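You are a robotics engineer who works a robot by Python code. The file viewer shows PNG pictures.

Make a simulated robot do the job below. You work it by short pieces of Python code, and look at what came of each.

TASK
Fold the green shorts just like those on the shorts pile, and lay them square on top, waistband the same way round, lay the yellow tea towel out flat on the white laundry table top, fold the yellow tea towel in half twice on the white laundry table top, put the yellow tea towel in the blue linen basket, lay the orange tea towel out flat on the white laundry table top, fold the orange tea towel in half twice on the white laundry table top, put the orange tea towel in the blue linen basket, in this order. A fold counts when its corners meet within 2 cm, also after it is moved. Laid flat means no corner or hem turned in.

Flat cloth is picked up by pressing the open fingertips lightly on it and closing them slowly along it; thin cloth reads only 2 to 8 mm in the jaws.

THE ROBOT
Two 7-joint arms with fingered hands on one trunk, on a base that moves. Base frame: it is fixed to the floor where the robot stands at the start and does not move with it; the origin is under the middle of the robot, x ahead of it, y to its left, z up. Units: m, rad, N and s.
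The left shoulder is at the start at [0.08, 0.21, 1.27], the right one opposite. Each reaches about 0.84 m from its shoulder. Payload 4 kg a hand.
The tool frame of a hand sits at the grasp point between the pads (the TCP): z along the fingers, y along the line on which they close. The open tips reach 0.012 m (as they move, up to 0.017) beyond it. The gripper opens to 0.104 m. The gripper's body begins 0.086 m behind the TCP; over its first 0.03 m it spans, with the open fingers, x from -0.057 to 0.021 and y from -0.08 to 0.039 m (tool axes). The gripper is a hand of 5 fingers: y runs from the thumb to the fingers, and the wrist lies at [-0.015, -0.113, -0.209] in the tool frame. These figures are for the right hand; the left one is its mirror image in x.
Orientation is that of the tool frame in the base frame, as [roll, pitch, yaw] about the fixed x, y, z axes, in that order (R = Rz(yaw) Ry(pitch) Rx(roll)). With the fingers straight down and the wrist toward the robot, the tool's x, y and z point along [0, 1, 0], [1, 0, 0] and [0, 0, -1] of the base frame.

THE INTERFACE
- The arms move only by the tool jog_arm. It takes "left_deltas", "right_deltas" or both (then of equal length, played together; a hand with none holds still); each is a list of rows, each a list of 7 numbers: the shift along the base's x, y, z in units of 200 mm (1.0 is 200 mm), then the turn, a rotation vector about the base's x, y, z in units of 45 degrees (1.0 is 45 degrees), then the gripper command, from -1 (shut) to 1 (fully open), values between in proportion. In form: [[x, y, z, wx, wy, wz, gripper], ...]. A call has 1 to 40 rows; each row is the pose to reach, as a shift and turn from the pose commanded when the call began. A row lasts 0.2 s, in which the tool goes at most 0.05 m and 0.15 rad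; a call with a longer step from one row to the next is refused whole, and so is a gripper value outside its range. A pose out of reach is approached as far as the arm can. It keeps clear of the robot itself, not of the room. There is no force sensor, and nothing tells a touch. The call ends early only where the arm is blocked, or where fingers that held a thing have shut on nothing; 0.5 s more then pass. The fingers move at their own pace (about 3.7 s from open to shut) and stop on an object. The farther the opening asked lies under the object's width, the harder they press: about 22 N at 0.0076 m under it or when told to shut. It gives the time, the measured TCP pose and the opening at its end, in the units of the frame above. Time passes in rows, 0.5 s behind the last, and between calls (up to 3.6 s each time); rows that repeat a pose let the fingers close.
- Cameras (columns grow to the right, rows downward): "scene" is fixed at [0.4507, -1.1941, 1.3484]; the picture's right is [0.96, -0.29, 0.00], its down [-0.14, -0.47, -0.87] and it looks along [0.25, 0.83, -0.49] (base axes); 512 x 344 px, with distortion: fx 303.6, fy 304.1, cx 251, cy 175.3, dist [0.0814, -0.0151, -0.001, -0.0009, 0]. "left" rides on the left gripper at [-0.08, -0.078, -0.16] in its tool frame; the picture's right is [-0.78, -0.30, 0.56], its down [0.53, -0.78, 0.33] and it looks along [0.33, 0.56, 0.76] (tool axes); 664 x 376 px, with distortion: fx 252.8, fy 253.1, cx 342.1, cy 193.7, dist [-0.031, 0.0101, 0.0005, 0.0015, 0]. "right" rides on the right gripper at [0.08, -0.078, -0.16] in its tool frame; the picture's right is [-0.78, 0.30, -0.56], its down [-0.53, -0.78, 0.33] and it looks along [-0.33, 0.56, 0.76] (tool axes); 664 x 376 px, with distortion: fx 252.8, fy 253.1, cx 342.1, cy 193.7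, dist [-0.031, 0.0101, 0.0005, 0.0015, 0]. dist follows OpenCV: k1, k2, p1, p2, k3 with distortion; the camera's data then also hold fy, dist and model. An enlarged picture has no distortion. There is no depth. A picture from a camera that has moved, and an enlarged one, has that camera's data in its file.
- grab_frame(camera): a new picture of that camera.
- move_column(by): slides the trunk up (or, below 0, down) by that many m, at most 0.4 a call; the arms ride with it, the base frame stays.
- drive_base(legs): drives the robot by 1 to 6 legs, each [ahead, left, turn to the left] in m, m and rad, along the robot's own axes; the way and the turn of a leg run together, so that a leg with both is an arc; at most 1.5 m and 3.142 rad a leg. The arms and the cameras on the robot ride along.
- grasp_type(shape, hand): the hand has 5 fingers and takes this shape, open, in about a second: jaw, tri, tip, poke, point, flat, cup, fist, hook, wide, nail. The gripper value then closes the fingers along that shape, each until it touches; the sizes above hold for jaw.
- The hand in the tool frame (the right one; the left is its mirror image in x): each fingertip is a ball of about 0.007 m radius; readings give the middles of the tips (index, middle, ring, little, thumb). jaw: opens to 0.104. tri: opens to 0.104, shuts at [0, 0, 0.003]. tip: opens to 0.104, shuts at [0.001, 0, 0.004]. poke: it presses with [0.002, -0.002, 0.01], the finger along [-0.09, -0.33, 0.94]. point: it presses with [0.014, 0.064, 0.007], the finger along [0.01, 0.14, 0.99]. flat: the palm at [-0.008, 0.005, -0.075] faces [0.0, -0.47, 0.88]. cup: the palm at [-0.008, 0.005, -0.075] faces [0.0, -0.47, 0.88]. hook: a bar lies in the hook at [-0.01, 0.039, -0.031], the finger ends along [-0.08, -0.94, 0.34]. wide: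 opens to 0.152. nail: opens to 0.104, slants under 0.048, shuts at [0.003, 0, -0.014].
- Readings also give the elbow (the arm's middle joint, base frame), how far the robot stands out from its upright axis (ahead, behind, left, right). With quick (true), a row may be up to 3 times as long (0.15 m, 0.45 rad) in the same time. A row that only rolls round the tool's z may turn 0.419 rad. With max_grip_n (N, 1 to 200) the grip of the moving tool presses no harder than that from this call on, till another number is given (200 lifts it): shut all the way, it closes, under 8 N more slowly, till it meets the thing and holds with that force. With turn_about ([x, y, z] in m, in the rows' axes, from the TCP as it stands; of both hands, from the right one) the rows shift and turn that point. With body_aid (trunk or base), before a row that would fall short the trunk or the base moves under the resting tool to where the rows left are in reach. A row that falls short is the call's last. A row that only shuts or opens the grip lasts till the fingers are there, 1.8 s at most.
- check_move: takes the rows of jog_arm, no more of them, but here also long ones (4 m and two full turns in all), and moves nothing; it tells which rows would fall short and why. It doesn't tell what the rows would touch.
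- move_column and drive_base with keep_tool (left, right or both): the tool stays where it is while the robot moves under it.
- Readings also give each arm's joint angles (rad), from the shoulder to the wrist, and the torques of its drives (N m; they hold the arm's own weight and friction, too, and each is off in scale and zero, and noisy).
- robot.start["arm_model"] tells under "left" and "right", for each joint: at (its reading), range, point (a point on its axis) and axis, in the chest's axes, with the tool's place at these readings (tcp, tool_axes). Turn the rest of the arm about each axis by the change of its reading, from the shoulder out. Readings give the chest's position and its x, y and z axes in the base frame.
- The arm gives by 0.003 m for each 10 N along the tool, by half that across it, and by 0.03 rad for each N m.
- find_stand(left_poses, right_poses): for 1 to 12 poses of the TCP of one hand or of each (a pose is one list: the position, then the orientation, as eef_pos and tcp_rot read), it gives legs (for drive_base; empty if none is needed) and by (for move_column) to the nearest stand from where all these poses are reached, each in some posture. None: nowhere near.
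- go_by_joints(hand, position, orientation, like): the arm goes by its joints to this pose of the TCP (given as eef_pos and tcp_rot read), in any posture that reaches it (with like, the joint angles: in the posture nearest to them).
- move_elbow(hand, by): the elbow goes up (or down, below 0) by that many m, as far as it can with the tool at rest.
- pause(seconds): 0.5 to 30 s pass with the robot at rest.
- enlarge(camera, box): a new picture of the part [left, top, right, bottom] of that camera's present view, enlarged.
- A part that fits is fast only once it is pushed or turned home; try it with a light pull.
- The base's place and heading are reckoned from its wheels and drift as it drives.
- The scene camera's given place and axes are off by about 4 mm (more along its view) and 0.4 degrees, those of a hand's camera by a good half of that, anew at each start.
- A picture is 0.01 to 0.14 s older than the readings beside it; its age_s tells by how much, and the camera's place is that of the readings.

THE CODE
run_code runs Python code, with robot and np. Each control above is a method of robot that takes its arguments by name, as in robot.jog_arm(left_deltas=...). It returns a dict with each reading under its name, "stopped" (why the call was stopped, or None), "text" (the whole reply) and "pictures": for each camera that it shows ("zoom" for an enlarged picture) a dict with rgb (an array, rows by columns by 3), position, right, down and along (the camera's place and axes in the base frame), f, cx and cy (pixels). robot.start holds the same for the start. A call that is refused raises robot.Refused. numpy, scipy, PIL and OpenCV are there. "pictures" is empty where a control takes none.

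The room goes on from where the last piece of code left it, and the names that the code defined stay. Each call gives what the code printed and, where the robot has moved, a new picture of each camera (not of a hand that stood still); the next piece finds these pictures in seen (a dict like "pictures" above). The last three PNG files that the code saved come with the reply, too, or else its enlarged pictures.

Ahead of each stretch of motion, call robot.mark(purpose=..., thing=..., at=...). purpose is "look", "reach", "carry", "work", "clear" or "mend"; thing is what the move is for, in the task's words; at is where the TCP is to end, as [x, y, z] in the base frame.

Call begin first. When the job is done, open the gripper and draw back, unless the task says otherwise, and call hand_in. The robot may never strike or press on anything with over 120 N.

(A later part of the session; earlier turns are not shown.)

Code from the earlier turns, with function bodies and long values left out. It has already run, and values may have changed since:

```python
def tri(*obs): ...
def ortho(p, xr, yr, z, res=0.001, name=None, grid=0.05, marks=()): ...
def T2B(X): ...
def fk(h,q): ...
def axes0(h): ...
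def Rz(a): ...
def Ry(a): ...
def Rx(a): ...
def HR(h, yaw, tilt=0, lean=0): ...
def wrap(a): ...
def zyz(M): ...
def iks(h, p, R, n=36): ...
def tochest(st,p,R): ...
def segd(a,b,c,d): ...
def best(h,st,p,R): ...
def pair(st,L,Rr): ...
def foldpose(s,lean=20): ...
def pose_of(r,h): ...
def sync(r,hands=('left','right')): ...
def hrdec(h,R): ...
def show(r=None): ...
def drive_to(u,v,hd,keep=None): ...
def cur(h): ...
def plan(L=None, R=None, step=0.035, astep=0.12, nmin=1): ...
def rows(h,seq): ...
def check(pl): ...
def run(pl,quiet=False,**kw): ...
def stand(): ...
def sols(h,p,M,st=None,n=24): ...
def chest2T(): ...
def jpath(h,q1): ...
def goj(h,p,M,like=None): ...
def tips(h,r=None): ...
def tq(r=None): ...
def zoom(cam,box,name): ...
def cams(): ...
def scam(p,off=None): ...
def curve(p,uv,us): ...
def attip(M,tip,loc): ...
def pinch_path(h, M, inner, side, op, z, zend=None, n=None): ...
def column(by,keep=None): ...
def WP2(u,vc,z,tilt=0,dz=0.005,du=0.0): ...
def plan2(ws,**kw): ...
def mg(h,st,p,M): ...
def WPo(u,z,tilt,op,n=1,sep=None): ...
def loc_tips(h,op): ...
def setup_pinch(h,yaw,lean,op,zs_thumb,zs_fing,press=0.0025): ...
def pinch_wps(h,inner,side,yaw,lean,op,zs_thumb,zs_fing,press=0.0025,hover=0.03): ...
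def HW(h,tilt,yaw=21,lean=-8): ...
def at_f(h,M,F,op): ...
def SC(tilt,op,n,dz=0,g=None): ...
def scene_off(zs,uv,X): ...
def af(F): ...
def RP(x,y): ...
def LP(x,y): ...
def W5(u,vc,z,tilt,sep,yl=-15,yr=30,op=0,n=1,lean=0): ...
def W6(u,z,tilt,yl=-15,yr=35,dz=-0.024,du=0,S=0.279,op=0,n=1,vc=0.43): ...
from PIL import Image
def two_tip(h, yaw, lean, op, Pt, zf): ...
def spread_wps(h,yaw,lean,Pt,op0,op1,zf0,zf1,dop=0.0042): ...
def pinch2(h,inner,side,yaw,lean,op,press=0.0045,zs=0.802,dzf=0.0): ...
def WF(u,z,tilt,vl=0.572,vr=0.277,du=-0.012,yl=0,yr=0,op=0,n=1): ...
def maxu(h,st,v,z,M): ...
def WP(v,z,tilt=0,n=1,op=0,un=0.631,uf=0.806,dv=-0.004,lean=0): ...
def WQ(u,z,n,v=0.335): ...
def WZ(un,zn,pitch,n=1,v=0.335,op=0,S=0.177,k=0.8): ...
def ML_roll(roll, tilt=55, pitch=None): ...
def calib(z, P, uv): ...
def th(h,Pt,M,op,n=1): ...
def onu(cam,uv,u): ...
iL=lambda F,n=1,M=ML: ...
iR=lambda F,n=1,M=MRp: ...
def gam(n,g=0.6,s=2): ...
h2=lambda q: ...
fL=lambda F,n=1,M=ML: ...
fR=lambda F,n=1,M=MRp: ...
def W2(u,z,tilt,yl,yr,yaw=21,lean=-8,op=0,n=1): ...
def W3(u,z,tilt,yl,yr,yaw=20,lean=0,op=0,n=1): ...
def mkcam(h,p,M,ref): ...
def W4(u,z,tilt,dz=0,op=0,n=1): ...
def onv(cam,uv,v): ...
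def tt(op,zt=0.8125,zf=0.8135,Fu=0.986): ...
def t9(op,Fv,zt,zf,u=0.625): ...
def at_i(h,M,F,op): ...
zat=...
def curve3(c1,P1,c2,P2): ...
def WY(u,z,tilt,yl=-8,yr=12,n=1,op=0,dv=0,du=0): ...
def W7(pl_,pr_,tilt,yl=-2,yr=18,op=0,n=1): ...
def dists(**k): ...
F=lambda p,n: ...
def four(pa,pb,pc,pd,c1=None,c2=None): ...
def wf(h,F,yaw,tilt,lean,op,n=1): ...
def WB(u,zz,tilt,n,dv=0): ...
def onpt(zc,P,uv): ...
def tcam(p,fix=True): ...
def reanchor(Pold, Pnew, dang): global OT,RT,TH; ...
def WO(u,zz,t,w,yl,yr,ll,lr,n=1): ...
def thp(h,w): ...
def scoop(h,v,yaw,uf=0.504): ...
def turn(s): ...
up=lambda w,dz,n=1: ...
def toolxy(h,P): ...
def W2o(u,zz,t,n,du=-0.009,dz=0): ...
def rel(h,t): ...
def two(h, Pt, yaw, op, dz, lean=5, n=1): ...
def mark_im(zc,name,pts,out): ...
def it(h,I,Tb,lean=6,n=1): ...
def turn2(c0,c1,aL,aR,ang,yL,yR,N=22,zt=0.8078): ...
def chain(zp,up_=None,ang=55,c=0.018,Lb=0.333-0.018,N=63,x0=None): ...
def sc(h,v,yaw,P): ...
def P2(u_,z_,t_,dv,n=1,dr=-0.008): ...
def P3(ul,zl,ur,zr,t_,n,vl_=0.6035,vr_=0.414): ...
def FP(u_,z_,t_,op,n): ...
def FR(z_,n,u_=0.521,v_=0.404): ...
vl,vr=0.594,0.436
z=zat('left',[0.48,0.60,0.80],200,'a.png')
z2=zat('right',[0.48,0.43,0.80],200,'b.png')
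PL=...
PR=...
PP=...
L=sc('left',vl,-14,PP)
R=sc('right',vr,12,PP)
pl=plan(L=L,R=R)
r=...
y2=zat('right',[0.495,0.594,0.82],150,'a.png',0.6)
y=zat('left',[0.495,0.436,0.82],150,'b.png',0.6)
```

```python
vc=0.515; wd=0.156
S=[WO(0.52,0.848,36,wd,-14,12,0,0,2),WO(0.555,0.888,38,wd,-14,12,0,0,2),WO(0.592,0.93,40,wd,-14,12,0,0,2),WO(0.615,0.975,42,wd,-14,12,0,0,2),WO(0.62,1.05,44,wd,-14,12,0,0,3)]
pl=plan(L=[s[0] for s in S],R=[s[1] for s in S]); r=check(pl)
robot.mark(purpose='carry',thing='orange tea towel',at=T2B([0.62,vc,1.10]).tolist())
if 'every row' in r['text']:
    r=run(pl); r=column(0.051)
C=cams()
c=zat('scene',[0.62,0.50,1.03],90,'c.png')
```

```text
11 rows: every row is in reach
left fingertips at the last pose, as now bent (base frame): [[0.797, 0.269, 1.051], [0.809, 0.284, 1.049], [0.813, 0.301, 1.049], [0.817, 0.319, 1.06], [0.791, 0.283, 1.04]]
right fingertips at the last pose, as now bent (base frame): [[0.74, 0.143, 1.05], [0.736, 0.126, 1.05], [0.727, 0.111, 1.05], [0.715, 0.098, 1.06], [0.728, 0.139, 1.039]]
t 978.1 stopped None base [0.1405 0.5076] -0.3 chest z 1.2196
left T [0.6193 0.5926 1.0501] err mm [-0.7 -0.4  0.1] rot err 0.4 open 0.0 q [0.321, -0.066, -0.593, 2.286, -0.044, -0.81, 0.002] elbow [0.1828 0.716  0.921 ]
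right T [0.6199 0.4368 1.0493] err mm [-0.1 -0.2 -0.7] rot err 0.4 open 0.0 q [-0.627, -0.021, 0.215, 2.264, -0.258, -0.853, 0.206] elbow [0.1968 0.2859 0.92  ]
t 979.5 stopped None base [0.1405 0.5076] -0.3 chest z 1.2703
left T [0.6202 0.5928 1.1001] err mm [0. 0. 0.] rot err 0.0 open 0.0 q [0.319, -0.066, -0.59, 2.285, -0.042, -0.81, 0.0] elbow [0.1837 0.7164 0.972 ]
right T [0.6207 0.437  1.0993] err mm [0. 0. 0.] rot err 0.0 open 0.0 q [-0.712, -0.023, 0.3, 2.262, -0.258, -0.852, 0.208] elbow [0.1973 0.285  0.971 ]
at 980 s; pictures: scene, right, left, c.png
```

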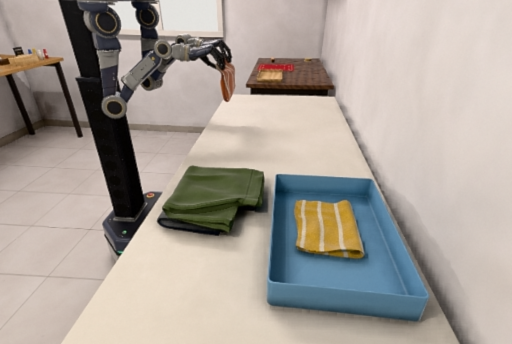

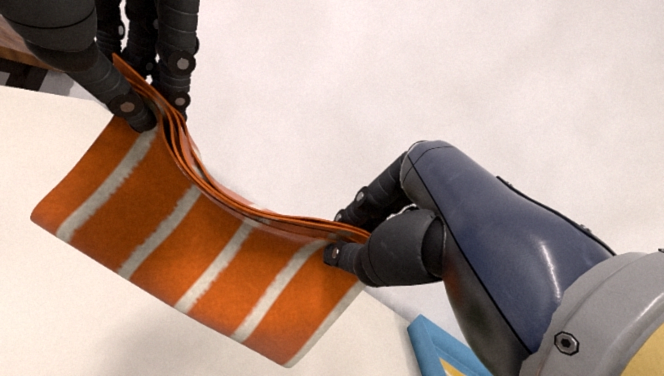

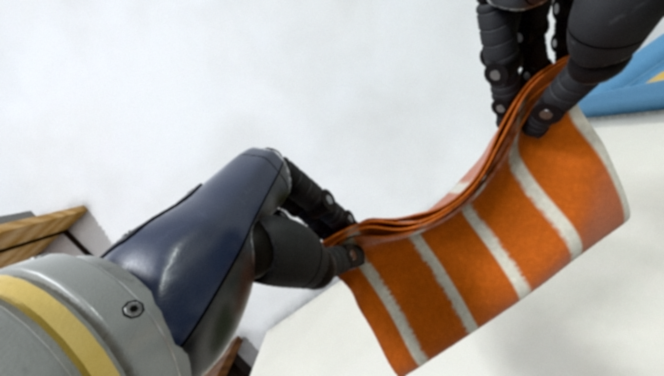

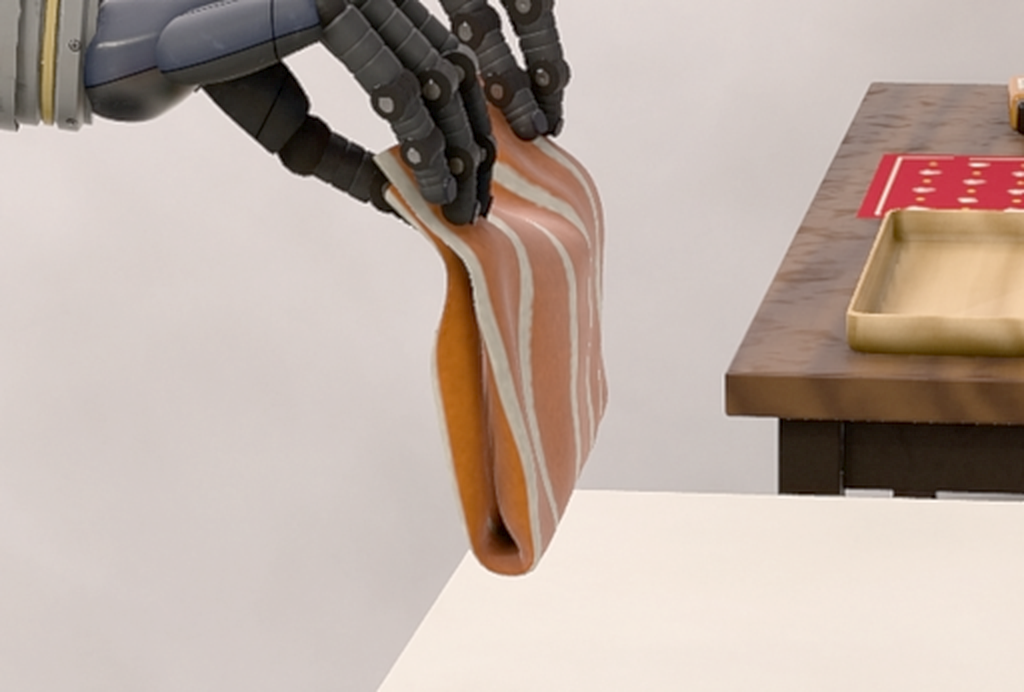

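```python
def lay_path(vcc,du=0,dz=0):
    P=[(1.03,1.06,44),(1.088,1.01,42),(1.092,0.965,40),(1.07,0.935,38),(1.03,0.895,36),(0.99,0.86,34),(0.965,0.84,33),(0.93,0.835,16),(0.91,0.835,8)]
    return [(([u_+du,vcc+wd/2,z_+dz],HR('left',-14,t_,0),0,1),([u_+du,vcc-wd/2,z_+dz],HR('right',12,t_,0),0,1)) for u_,z_,t_ in P]
def from_stand(S,b):
    b0=np.array([0.1405,0.5076,0]); Rr=Rz(np.radians(-0.3-b[2])); f=lambda w:(b0+Rr@(np.array(w[0])-[b[0],b[1],0]),Rr@w[1],w[2],1)
    return plan(L=[f(s[0]) for s in S],R=[f(s[1]) for s in S],step=0.12,astep=0.4)
for b in((0.34,-0.22,-2),(0.34,-0.22,-8)):
    print(b); r=check(from_stand(lay_path(-0.375),b))
```

```text
(0.34, -0.22, -2)
11 rows: every row is in reach
left fingertips at the last pose, as now bent (base frame): [[0.82, 0.1, 0.832], [0.831, 0.115, 0.831], [0.836, 0.132, 0.835], [0.846, 0.144, 0.848], [0.811, 0.115, 0.831]]
right fingertips at the last pose, as now bent (base frame): [[0.765, -0.029, 0.832], [0.762, -0.046, 0.832], [0.754, -0.062, 0.836], [0.75, -0.076, 0.849], [0.749, -0.032, 0.83]]
(0.34, -0.22, -8)
11 rows: every row is in reach
left fingertips at the last pose, as now bent (base frame): [[0.849, 0.153, 0.832], [0.858, 0.17, 0.831], [0.861, 0.187, 0.835], [0.87, 0.2, 0.848], [0.839, 0.167, 0.831]]
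right fingertips at the last pose, as now bent (base frame): [[0.808, 0.019, 0.832], [0.806, 0.002, 0.832], [0.8, -0.014, 0.836], [0.798, -0.029, 0.849], [0.793, 0.015, 0.83]]
at 980 s; pictures: scene
```

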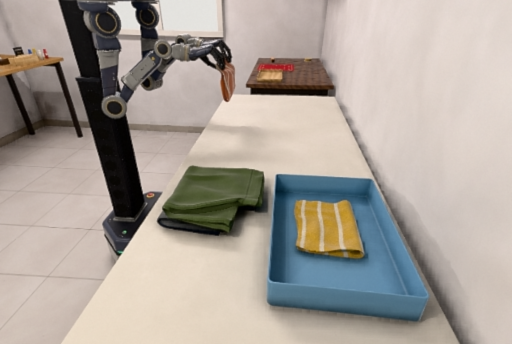

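```python
robot.mark(purpose='carry',thing='orange tea towel',at=T2B([0.81,-0.222,1.10]).tolist())
r=drive_to(0.335,-0.215,-2)
C=cams()
A_=ortho(C['right'],(0.45,1.25),(-0.65,0.05),0.88,0.001,'b.png',0.05)
B_=ortho(C['left'],(0.45,1.25),(-0.65,0.05),0.88,0.001,'a.png',0.05)
c=zat('scene',[0.90,-0.28,0.93],260,'c.png',1.0)
```

```text
t 984.1 stopped None base [ 0.3406 -0.2273] -2.42 chest z 1.2703
left T [ 0.8211 -0.1596  1.1003] err mm [0. 0. 0.] rot err 0.0 open 0.0 q [0.319, -0.065, -0.59, 2.285, -0.045, -0.813, -0.002] elbow [ 0.3897 -0.0229  0.972 ]
right T [ 0.8162 -0.3156  1.1003] err mm [0. 0. 0.] rot err 0.0 open 0.0 q [-0.712, -0.021, 0.3, 2.264, -0.258, -0.853, 0.209] elbow [ 0.388  -0.4547  0.971 ]
at 984 s; pictures: scene, right, left, b.png, a.png, c.png
```

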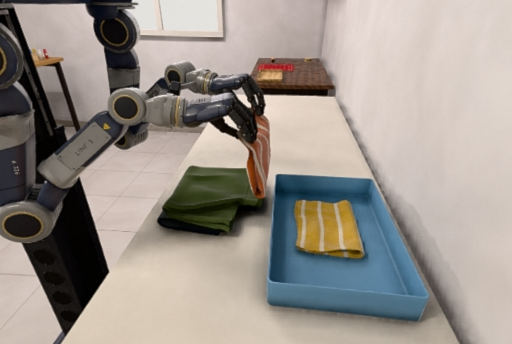

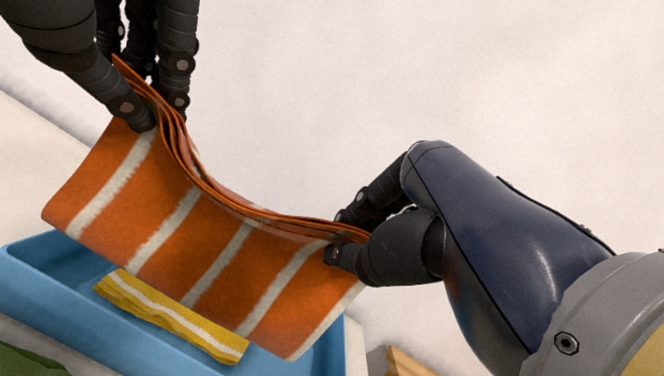

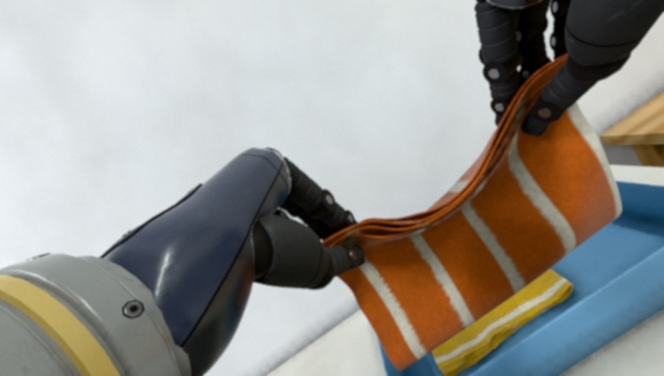

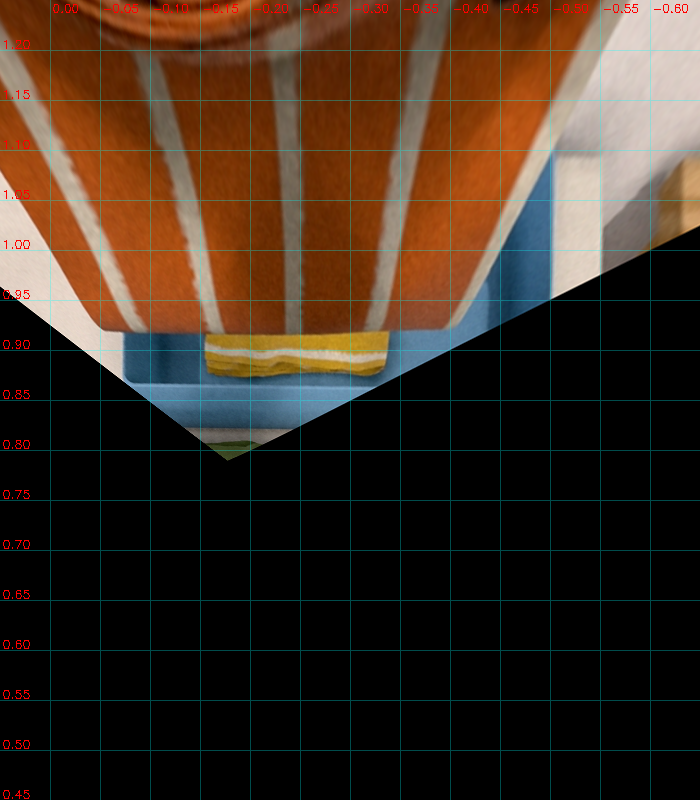

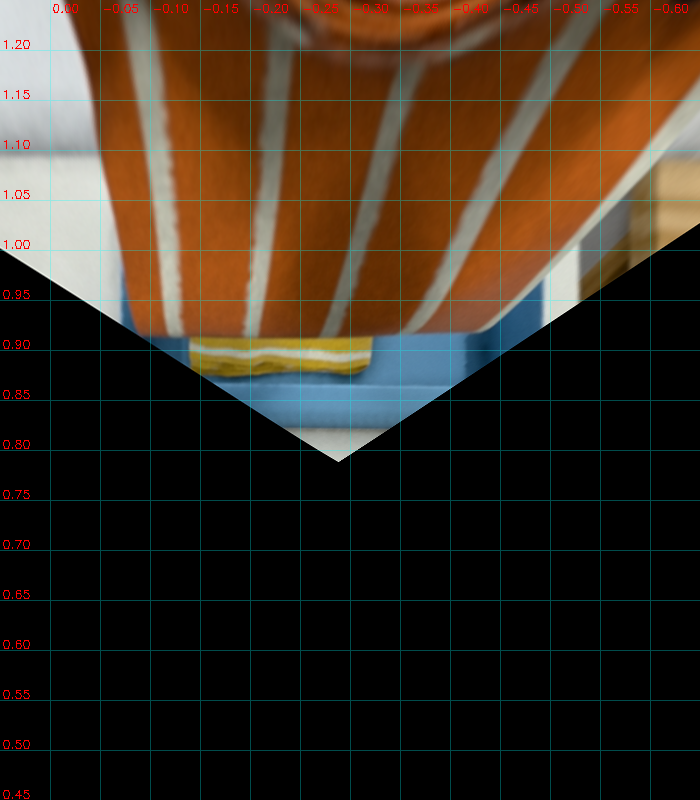

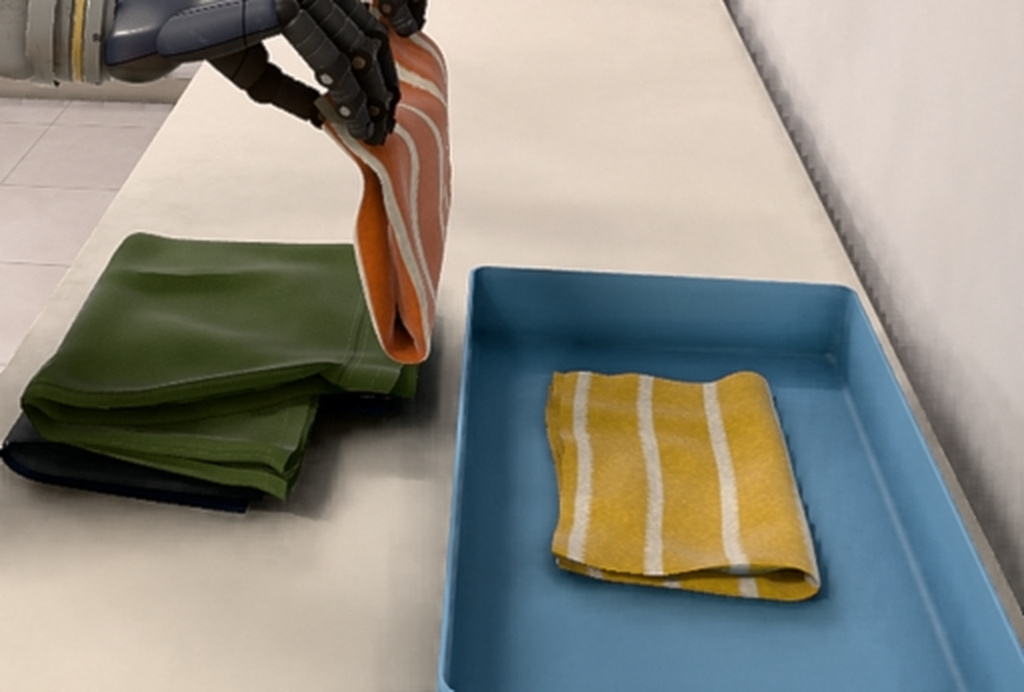

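```python
A_=ortho(C['right'],(0.80,1.20),(-0.58,-0.02),0.88,0.0006,None,0.02)
B_=ortho(C['left'],(0.80,1.20),(-0.58,-0.02),0.88,0.0006,None,0.02)
Image.fromarray(np.vstack([A_[130:],B_[300:]])).save('a.png')
ortho(C['scene'],(0.80,1.20),(-0.58,-0.02),0.88,0.0006,'b.png',0.02)
ortho(C['scene'],(0.80,1.20),(-0.58,-0.02),0.812,0.0006,'c.png',0.02);
print(C['left']['position'],C['right']['position'])
```

```text
[ 0.6387 -0.1915  1.1602] [ 0.6387 -0.2676  1.1615]
at 984 s; pictures: a.png, b.png, c.png
```

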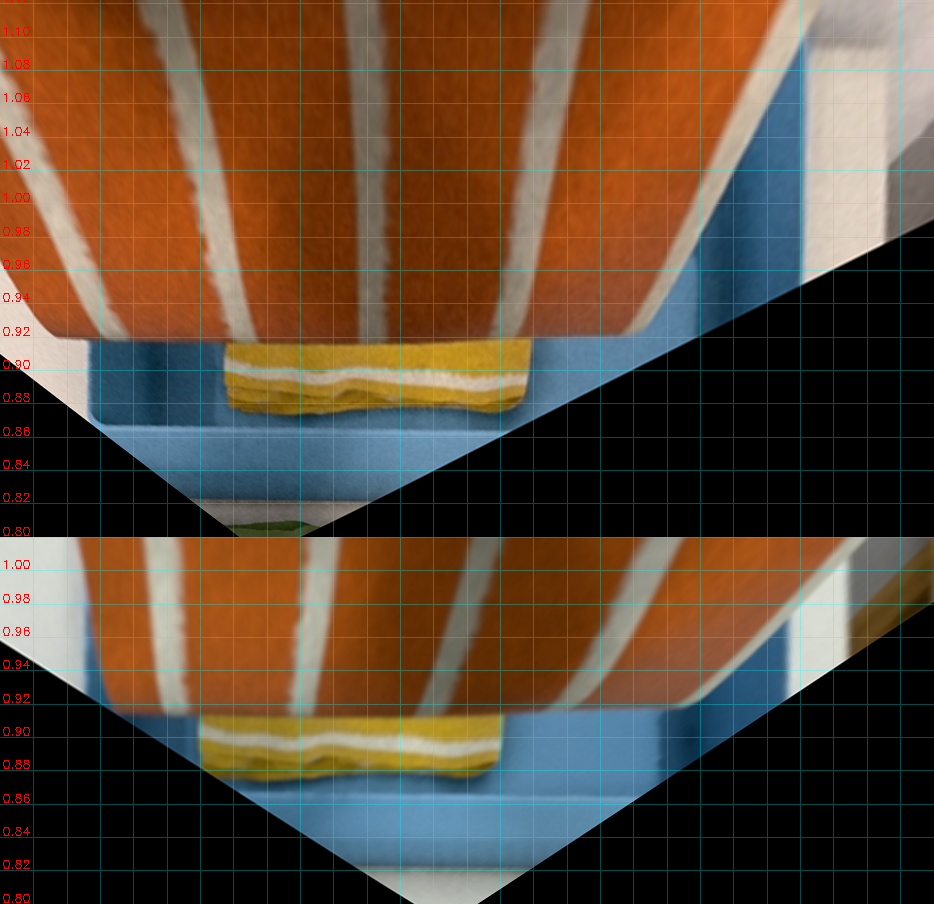

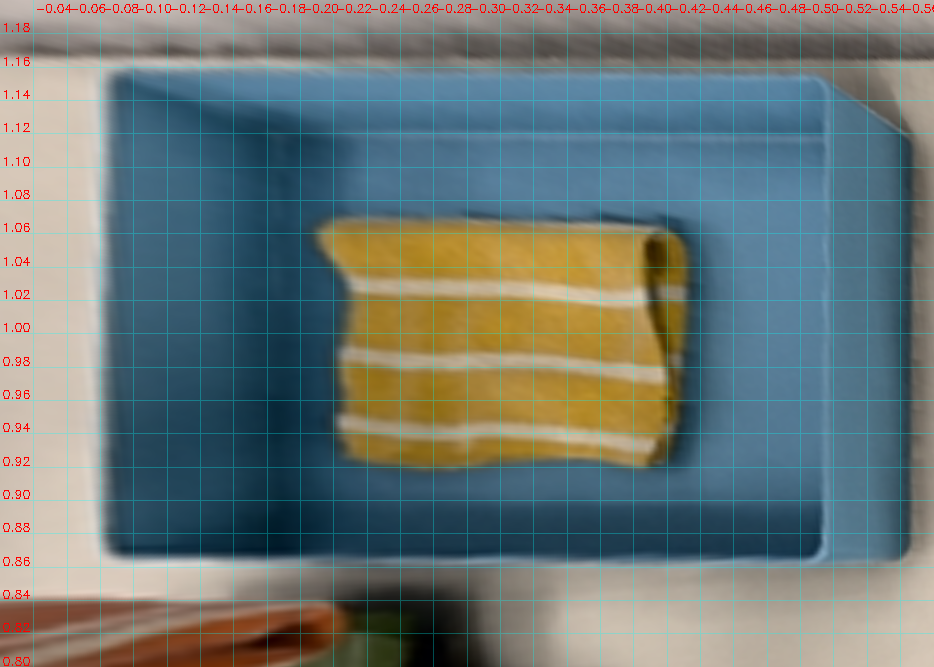

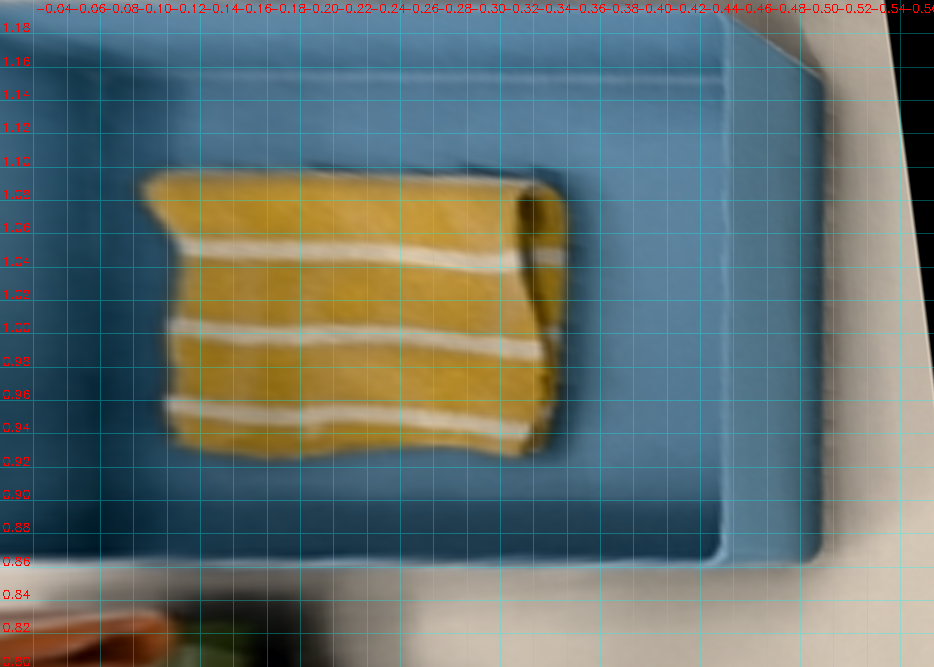

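```python
y2=zat('right',[0.94,-0.135,0.812],60,'b.png')
vc=-0.347
S=[WO(0.93,1.085,44,wd,-14,12,0,0,4),WO(1.03,1.06,44,wd,-14,12,0,0,4),WO(1.085,1.022,43,wd,-14,12,0,0,3),WO(1.098,0.985,41,wd,-14,12,0,0,3)]
S[0]=tuple((np.array(w[0])+[0,0.045,0],*w[1:]) for w in S[0])
pl=plan(L=[s[0] for s in S],R=[s[1] for s in S]); r=check(pl)
robot.mark(purpose='carry',thing='orange tea towel',at=T2B([0.995,vc,0.835]).tolist())
if 'every row' in r['text']: r=run(pl)
C=cams()
c=zat('scene',[1.05,-0.33,0.88],200,'c.png',0.9)
```

```text
14 rows: every row is in reach
left fingertips at the last pose, as now bent (base frame): [[0.873, -0.715, 0.986], [0.885, -0.7, 0.984], [0.889, -0.683, 0.985], [0.894, -0.666, 0.996], [0.868, -0.701, 0.976]]
right fingertips at the last pose, as now bent (base frame): [[0.815, -0.841, 0.985], [0.812, -0.858, 0.985], [0.802, -0.873, 0.985], [0.791, -0.886, 0.996], [0.803, -0.844, 0.975]]
t 988.4 stopped None base [ 0.3406 -0.2276] -2.42 chest z 1.2702
left T [ 1.0975 -0.2702  0.9856] err mm [-0.5 -1.2  0.6] rot err 0.1 open 0.0 q [-0.124, 0.78, -0.475, 0.874, -0.531, -0.356, 0.885] elbow [ 0.6247 -0.0463  1.045 ]
right T [ 1.0977 -0.4265  0.9854] err mm [-0.3 -1.5  0.4] rot err 0.3 open 0.0 q [-0.131, 0.7, 0.374, 0.983, 0.74, -0.506, -1.002] elbow [ 0.5893 -0.4187  1.029 ]
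at 989 s; pictures: scene, right, left, b.png, c.png
```

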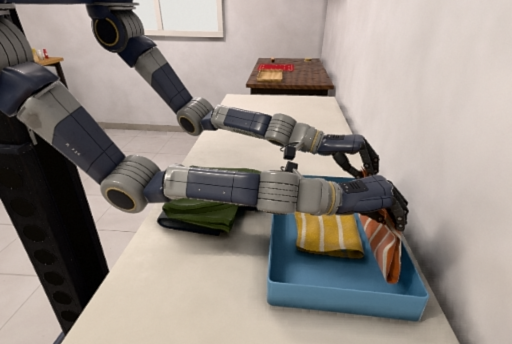

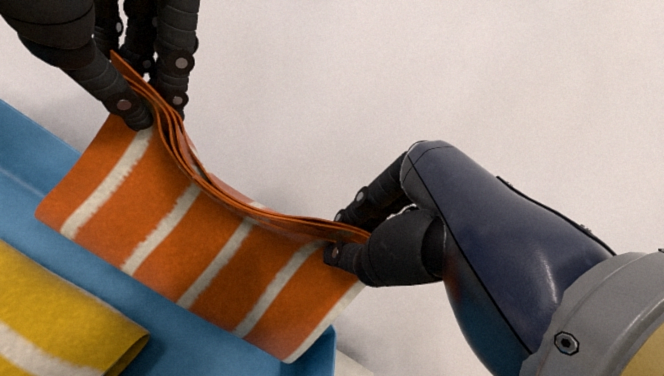

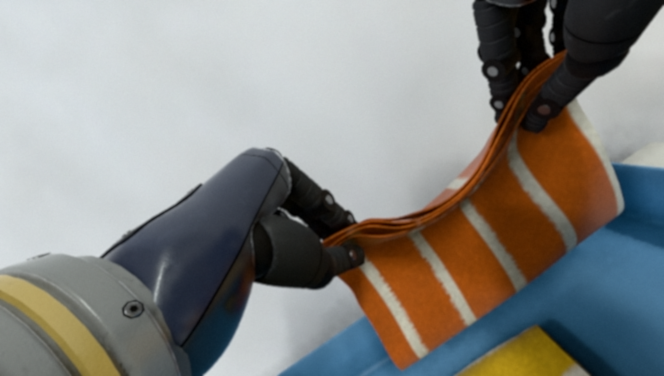

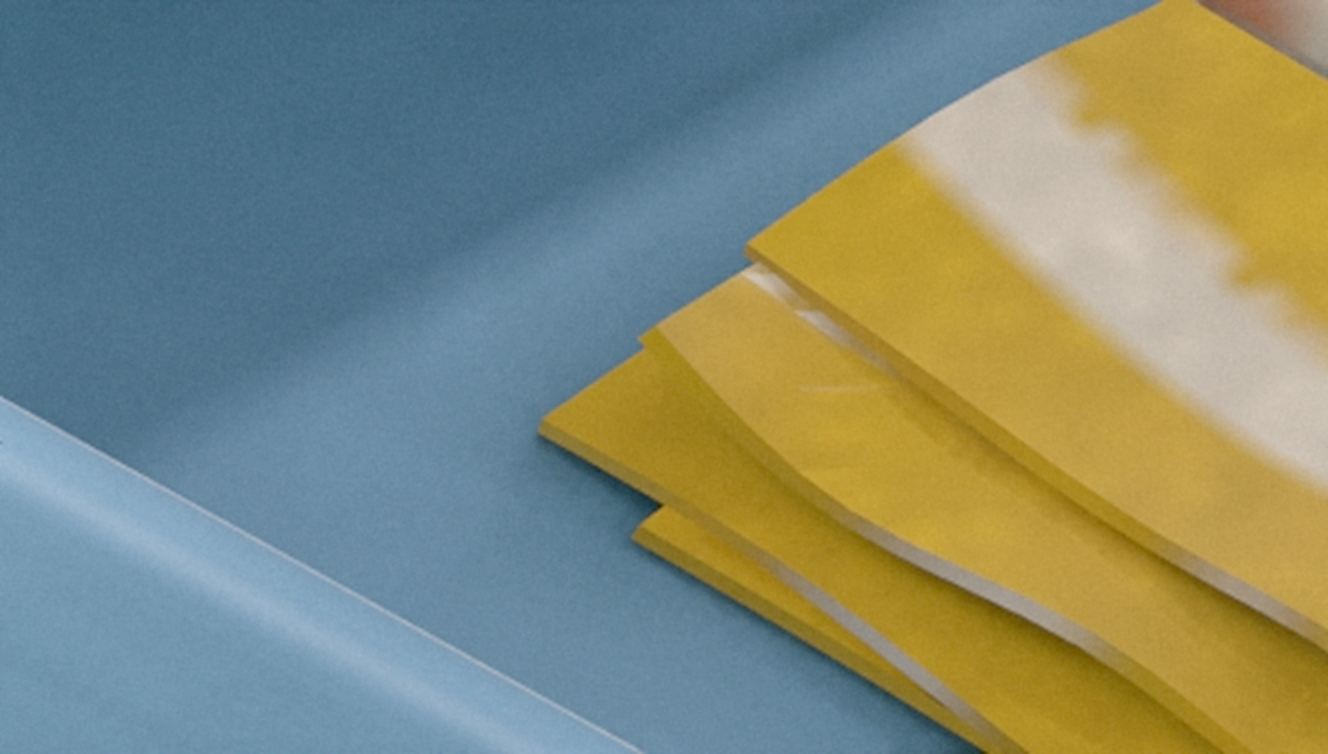

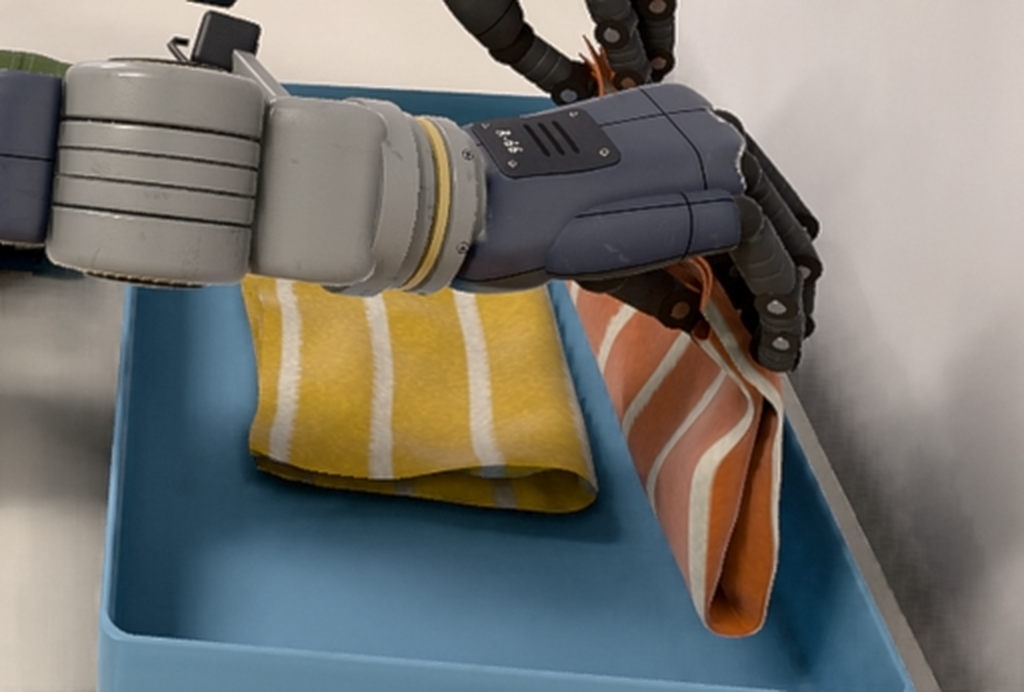

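```python
def W2(u_,z_,t_,dzr,n): 
    a,b=WO(u_,z_,t_,wd,-14,12,0,0,n); return a,(np.array(b[0])+[0,0,dzr],*b[1:])
S=[W2(1.097,0.958,39,0,2),W2(1.086,0.937,37,-0.002,2),W2(1.052,0.903,33,-0.005,3),W2(1.020,0.868,29,-0.008,3),W2(1.006,0.851,27,-0.009,2)]
pl=plan(L=[s[0] for s in S],R=[s[1] for s in S]); r=check(pl)
robot.mark(purpose='carry',thing='orange tea towel',at=T2B([0.995,vc,0.835]).tolist())
if 'every row' in r['text']: r=run(pl)
C=cams()
c=zat('scene',[1.03,-0.35,0.85],170,'c.png',0.8)
```

```text
12 rows: every row is in reach
left fingertips at the last pose, as now bent (base frame): [[0.789, -0.676, 0.85], [0.801, -0.661, 0.849], [0.806, -0.644, 0.851], [0.812, -0.629, 0.863], [0.782, -0.662, 0.843]]
right fingertips at the last pose, as now bent (base frame): [[0.731, -0.803, 0.84], [0.727, -0.819, 0.84], [0.719, -0.835, 0.842], [0.71, -0.848, 0.854], [0.717, -0.806, 0.833]]
t 991.8 stopped None base [ 0.3406 -0.2276] -2.42 chest z 1.2701
left T [ 1.005  -0.2699  0.8519] err mm [-1.  -0.9  0.9] rot err 0.2 open 0.0 q [-0.122, 0.548, -0.531, 0.958, -0.48, -0.463, 0.846] elbow [ 0.5691 -0.0354  1.005 ]
right T [ 1.0055 -0.4261  0.8428] err mm [-0.5 -1.1  0.8] rot err 0.5 open 0.0 q [-0.173, 0.435, 0.377, 1.056, 0.644, -0.511, -0.908] elbow [ 0.5189 -0.4212  0.99  ]
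at 992 s; pictures: scene, right, left, c.png
```

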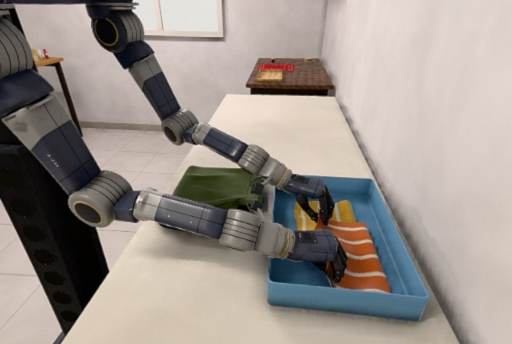

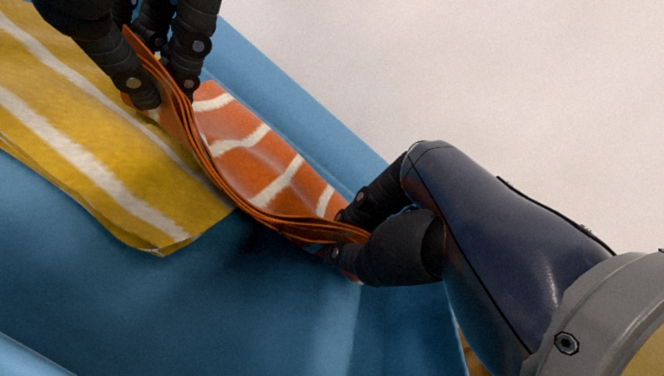

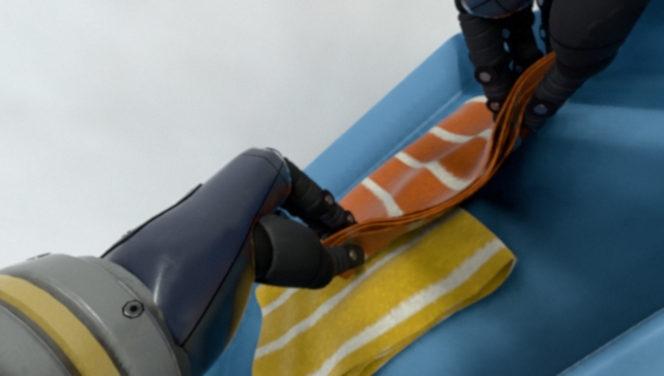

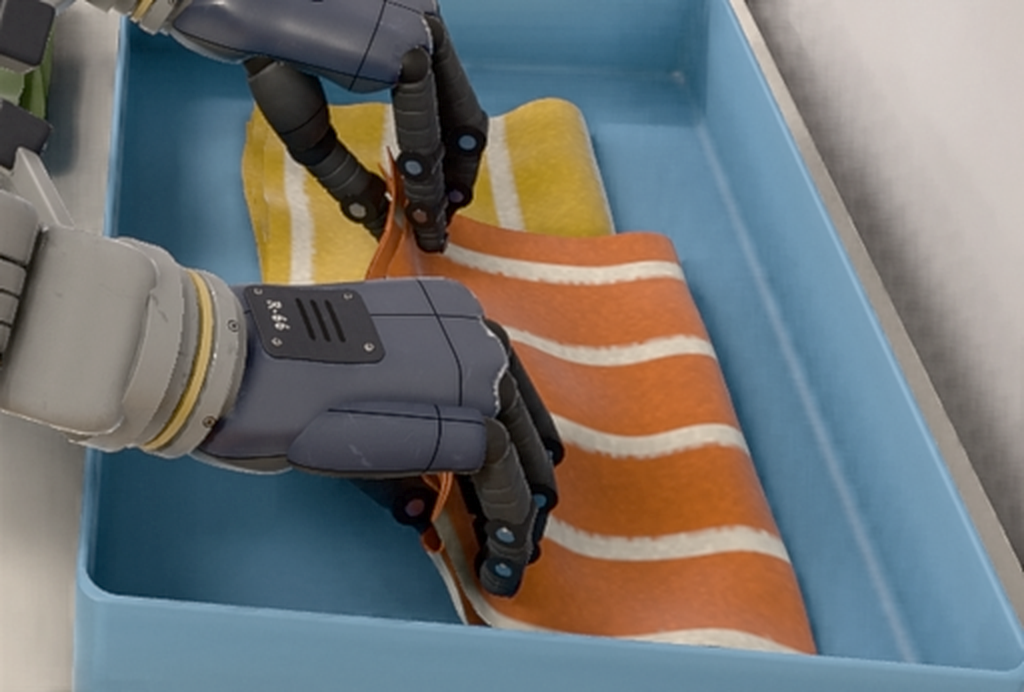

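```python
a_=W2(0.995,0.839,26,-0.009,2)
tl=thp('left',a_[0]); tr=thp('right',a_[1]); print(tl,tr)
L=[a_[0]]+sc('left',tl[1],-14,[(tl[0]-0.002,0.831,25,0.016,3),(0.972,0.830,19,0.028,2),(0.950,0.830,11,0.042,2),(0.938,0.832,8,0.044,1),(0.938,0.875,8,0.044,2)])+[([0.98,-0.215,0.945],HR('left',-8,9,0),0.05,2),([0.99,-0.11,0.97],HR('left',0,10,0),0.05,3)]
R=[a_[1]]+sc('right',tr[1],12,[(tr[0]-0.002,0.822,25,0.016,3),(0.972,0.822,19,0.028,2),(0.950,0.822,11,0.042,2),(0.938,0.825,8,0.044,1),(0.938,0.872,8,0.044,2)])+[([0.98,-0.43,0.945],HR('right',10,9,0),0.05,2),([0.99,-0.44,0.97],HR('right',10,10,0),0.05,3)]
pl=plan(L=L,R=R); r=check(pl)
robot.mark(purpose='clear',thing='orange tea towel',at=T2B(L[-1][0]).tolist())
if 'every row' in r['text']: r=run(pl)
C=cams()
z=zat('left',[0.96,-0.245,0.825],80,'a.png')
z2=zat('right',[0.96,-0.245,0.825],80,'b.png')
c=zat('scene',[1.0,-0.33,0.83],130,'c.png',0.8)
```

```text
[ 0.9897 -0.2677  0.8331] [ 0.9896 -0.4261  0.8241]
19 rows: every row is in reach
left fingertips at the last pose, as now bent (base frame): [[0.843, -0.524, 0.967], [0.85, -0.506, 0.966], [0.851, -0.489, 0.97], [0.858, -0.475, 0.983], [0.831, -0.511, 0.965]]
right fingertips at the last pose, as now bent (base frame): [[0.71, -0.81, 0.966], [0.705, -0.826, 0.966], [0.697, -0.842, 0.969], [0.692, -0.856, 0.982], [0.694, -0.812, 0.964]]
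t 996.9 stopped None base [ 0.3406 -0.2276] -2.42 chest z 1.2709
left T [ 0.99   -0.1115  0.9708] err mm [ 0.  -1.5  0.8] rot err 0.1 open 0.0481 q [0.169, 0.649, -0.468, 1.405, 0.012, -1.21, 0.367] elbow [0.5925 0.0072 1.021 ]
right T [ 0.9893 -0.4412  0.9702] err mm [-0.7 -1.2  0.2] rot err 0.3 open 0.0488 q [-0.208, 0.682, 0.417, 1.333, 0.066, -1.204, -0.438] elbow [ 0.583  -0.4051  1.027 ]
at 997 s; pictures: scene, right, left, a.png, b.png, c.png
```

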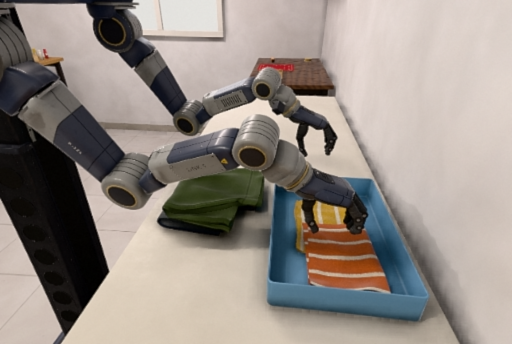

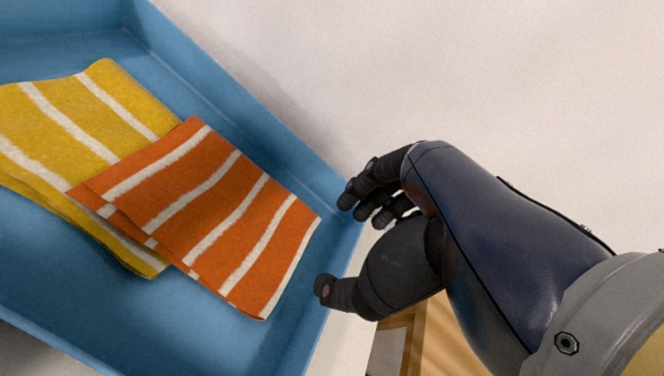

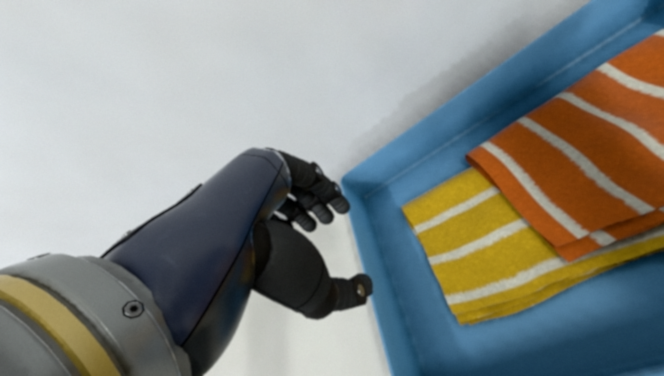

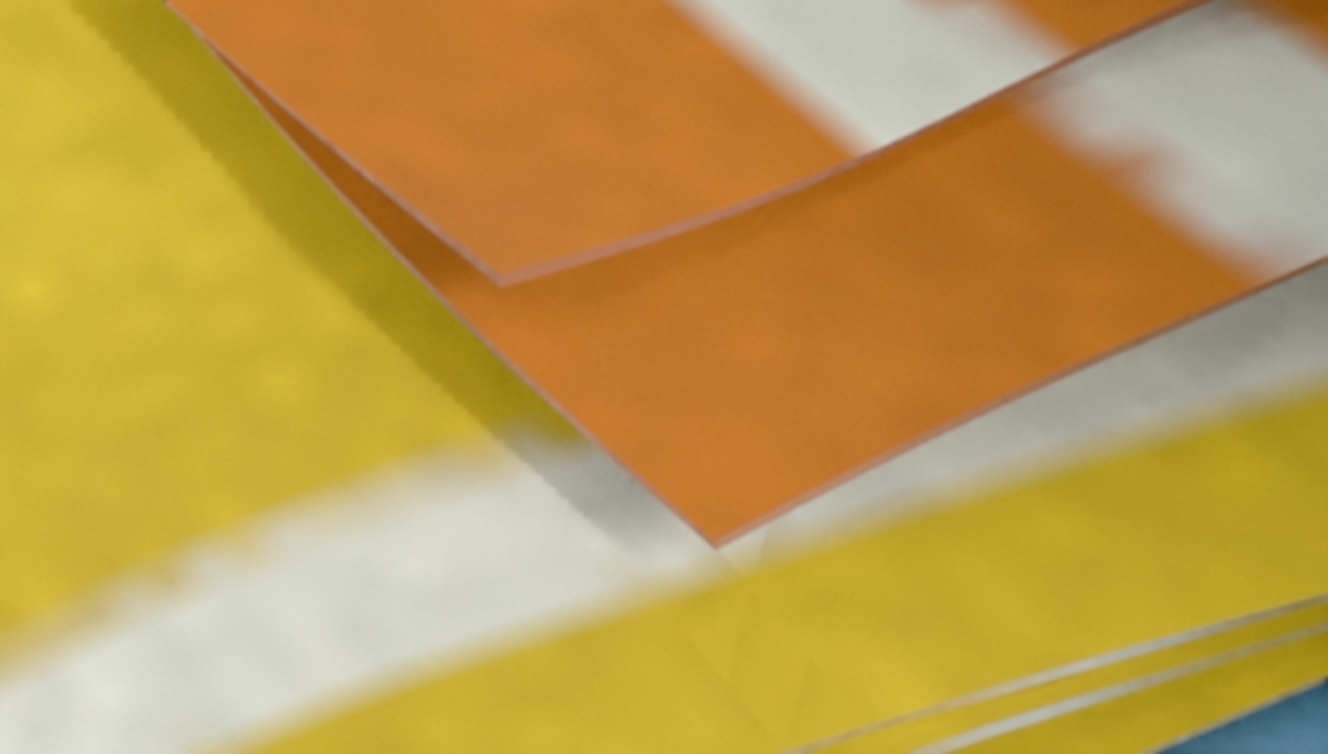

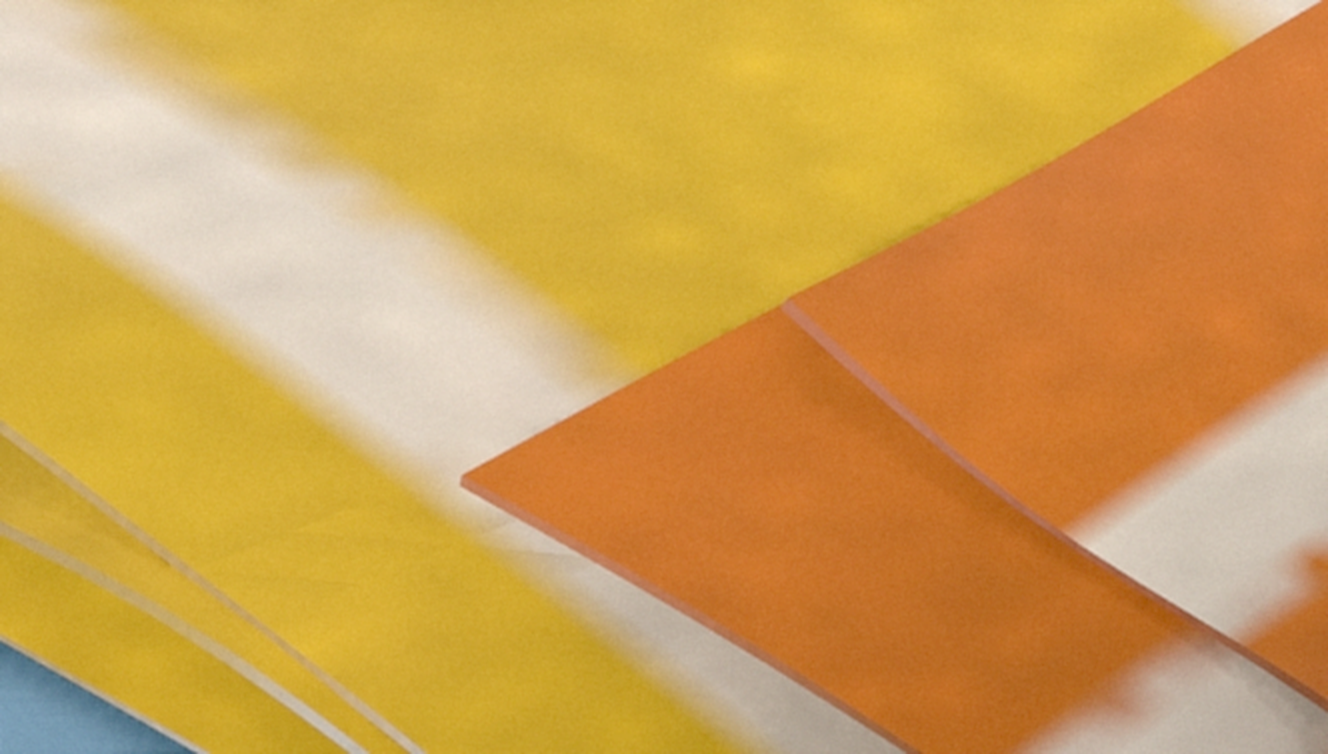

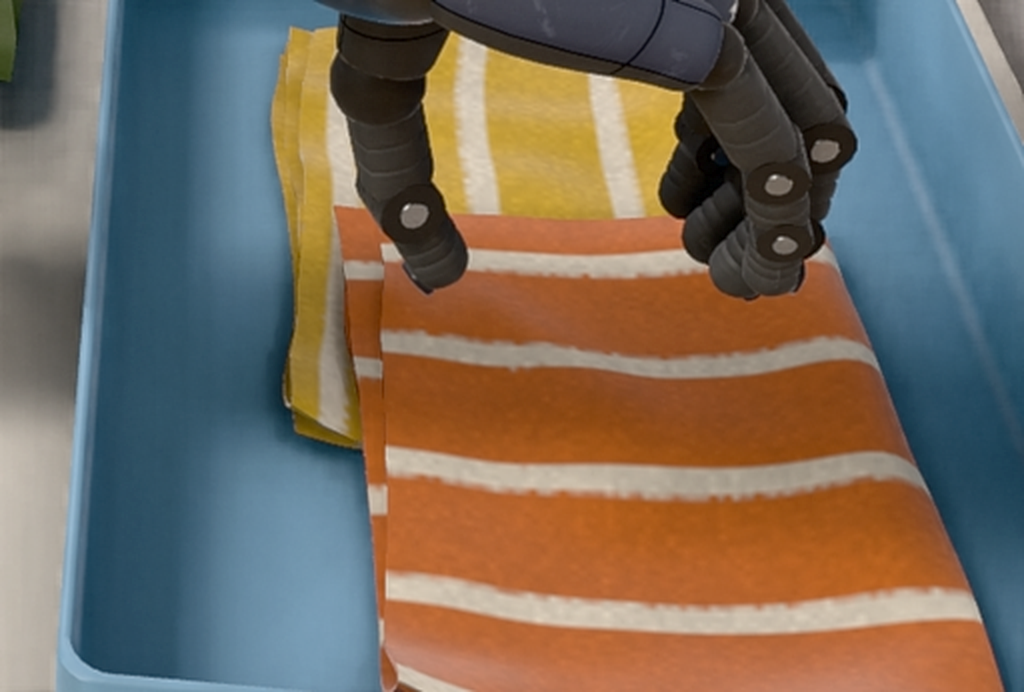

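```python
o=four(((787,302),(502,285)),((461,480),(717,546)),None,None)
y2=zat('right',[0.96,-0.465,0.82],90,'b.png')
y=zat('left',[0.94,-0.135,0.815],70,'a.png')
c=zat('scene',[0.965,-0.47,0.83],50,'c.png',0.7)
```

```text
A [ 0.9685 -0.2424  0.8221] 0.0003
B [ 0.9526 -0.2418  0.8201] 0.0005
{'AB': (1.61, 1.6)}
at 997 s; pictures: b.png, a.png, c.png
```

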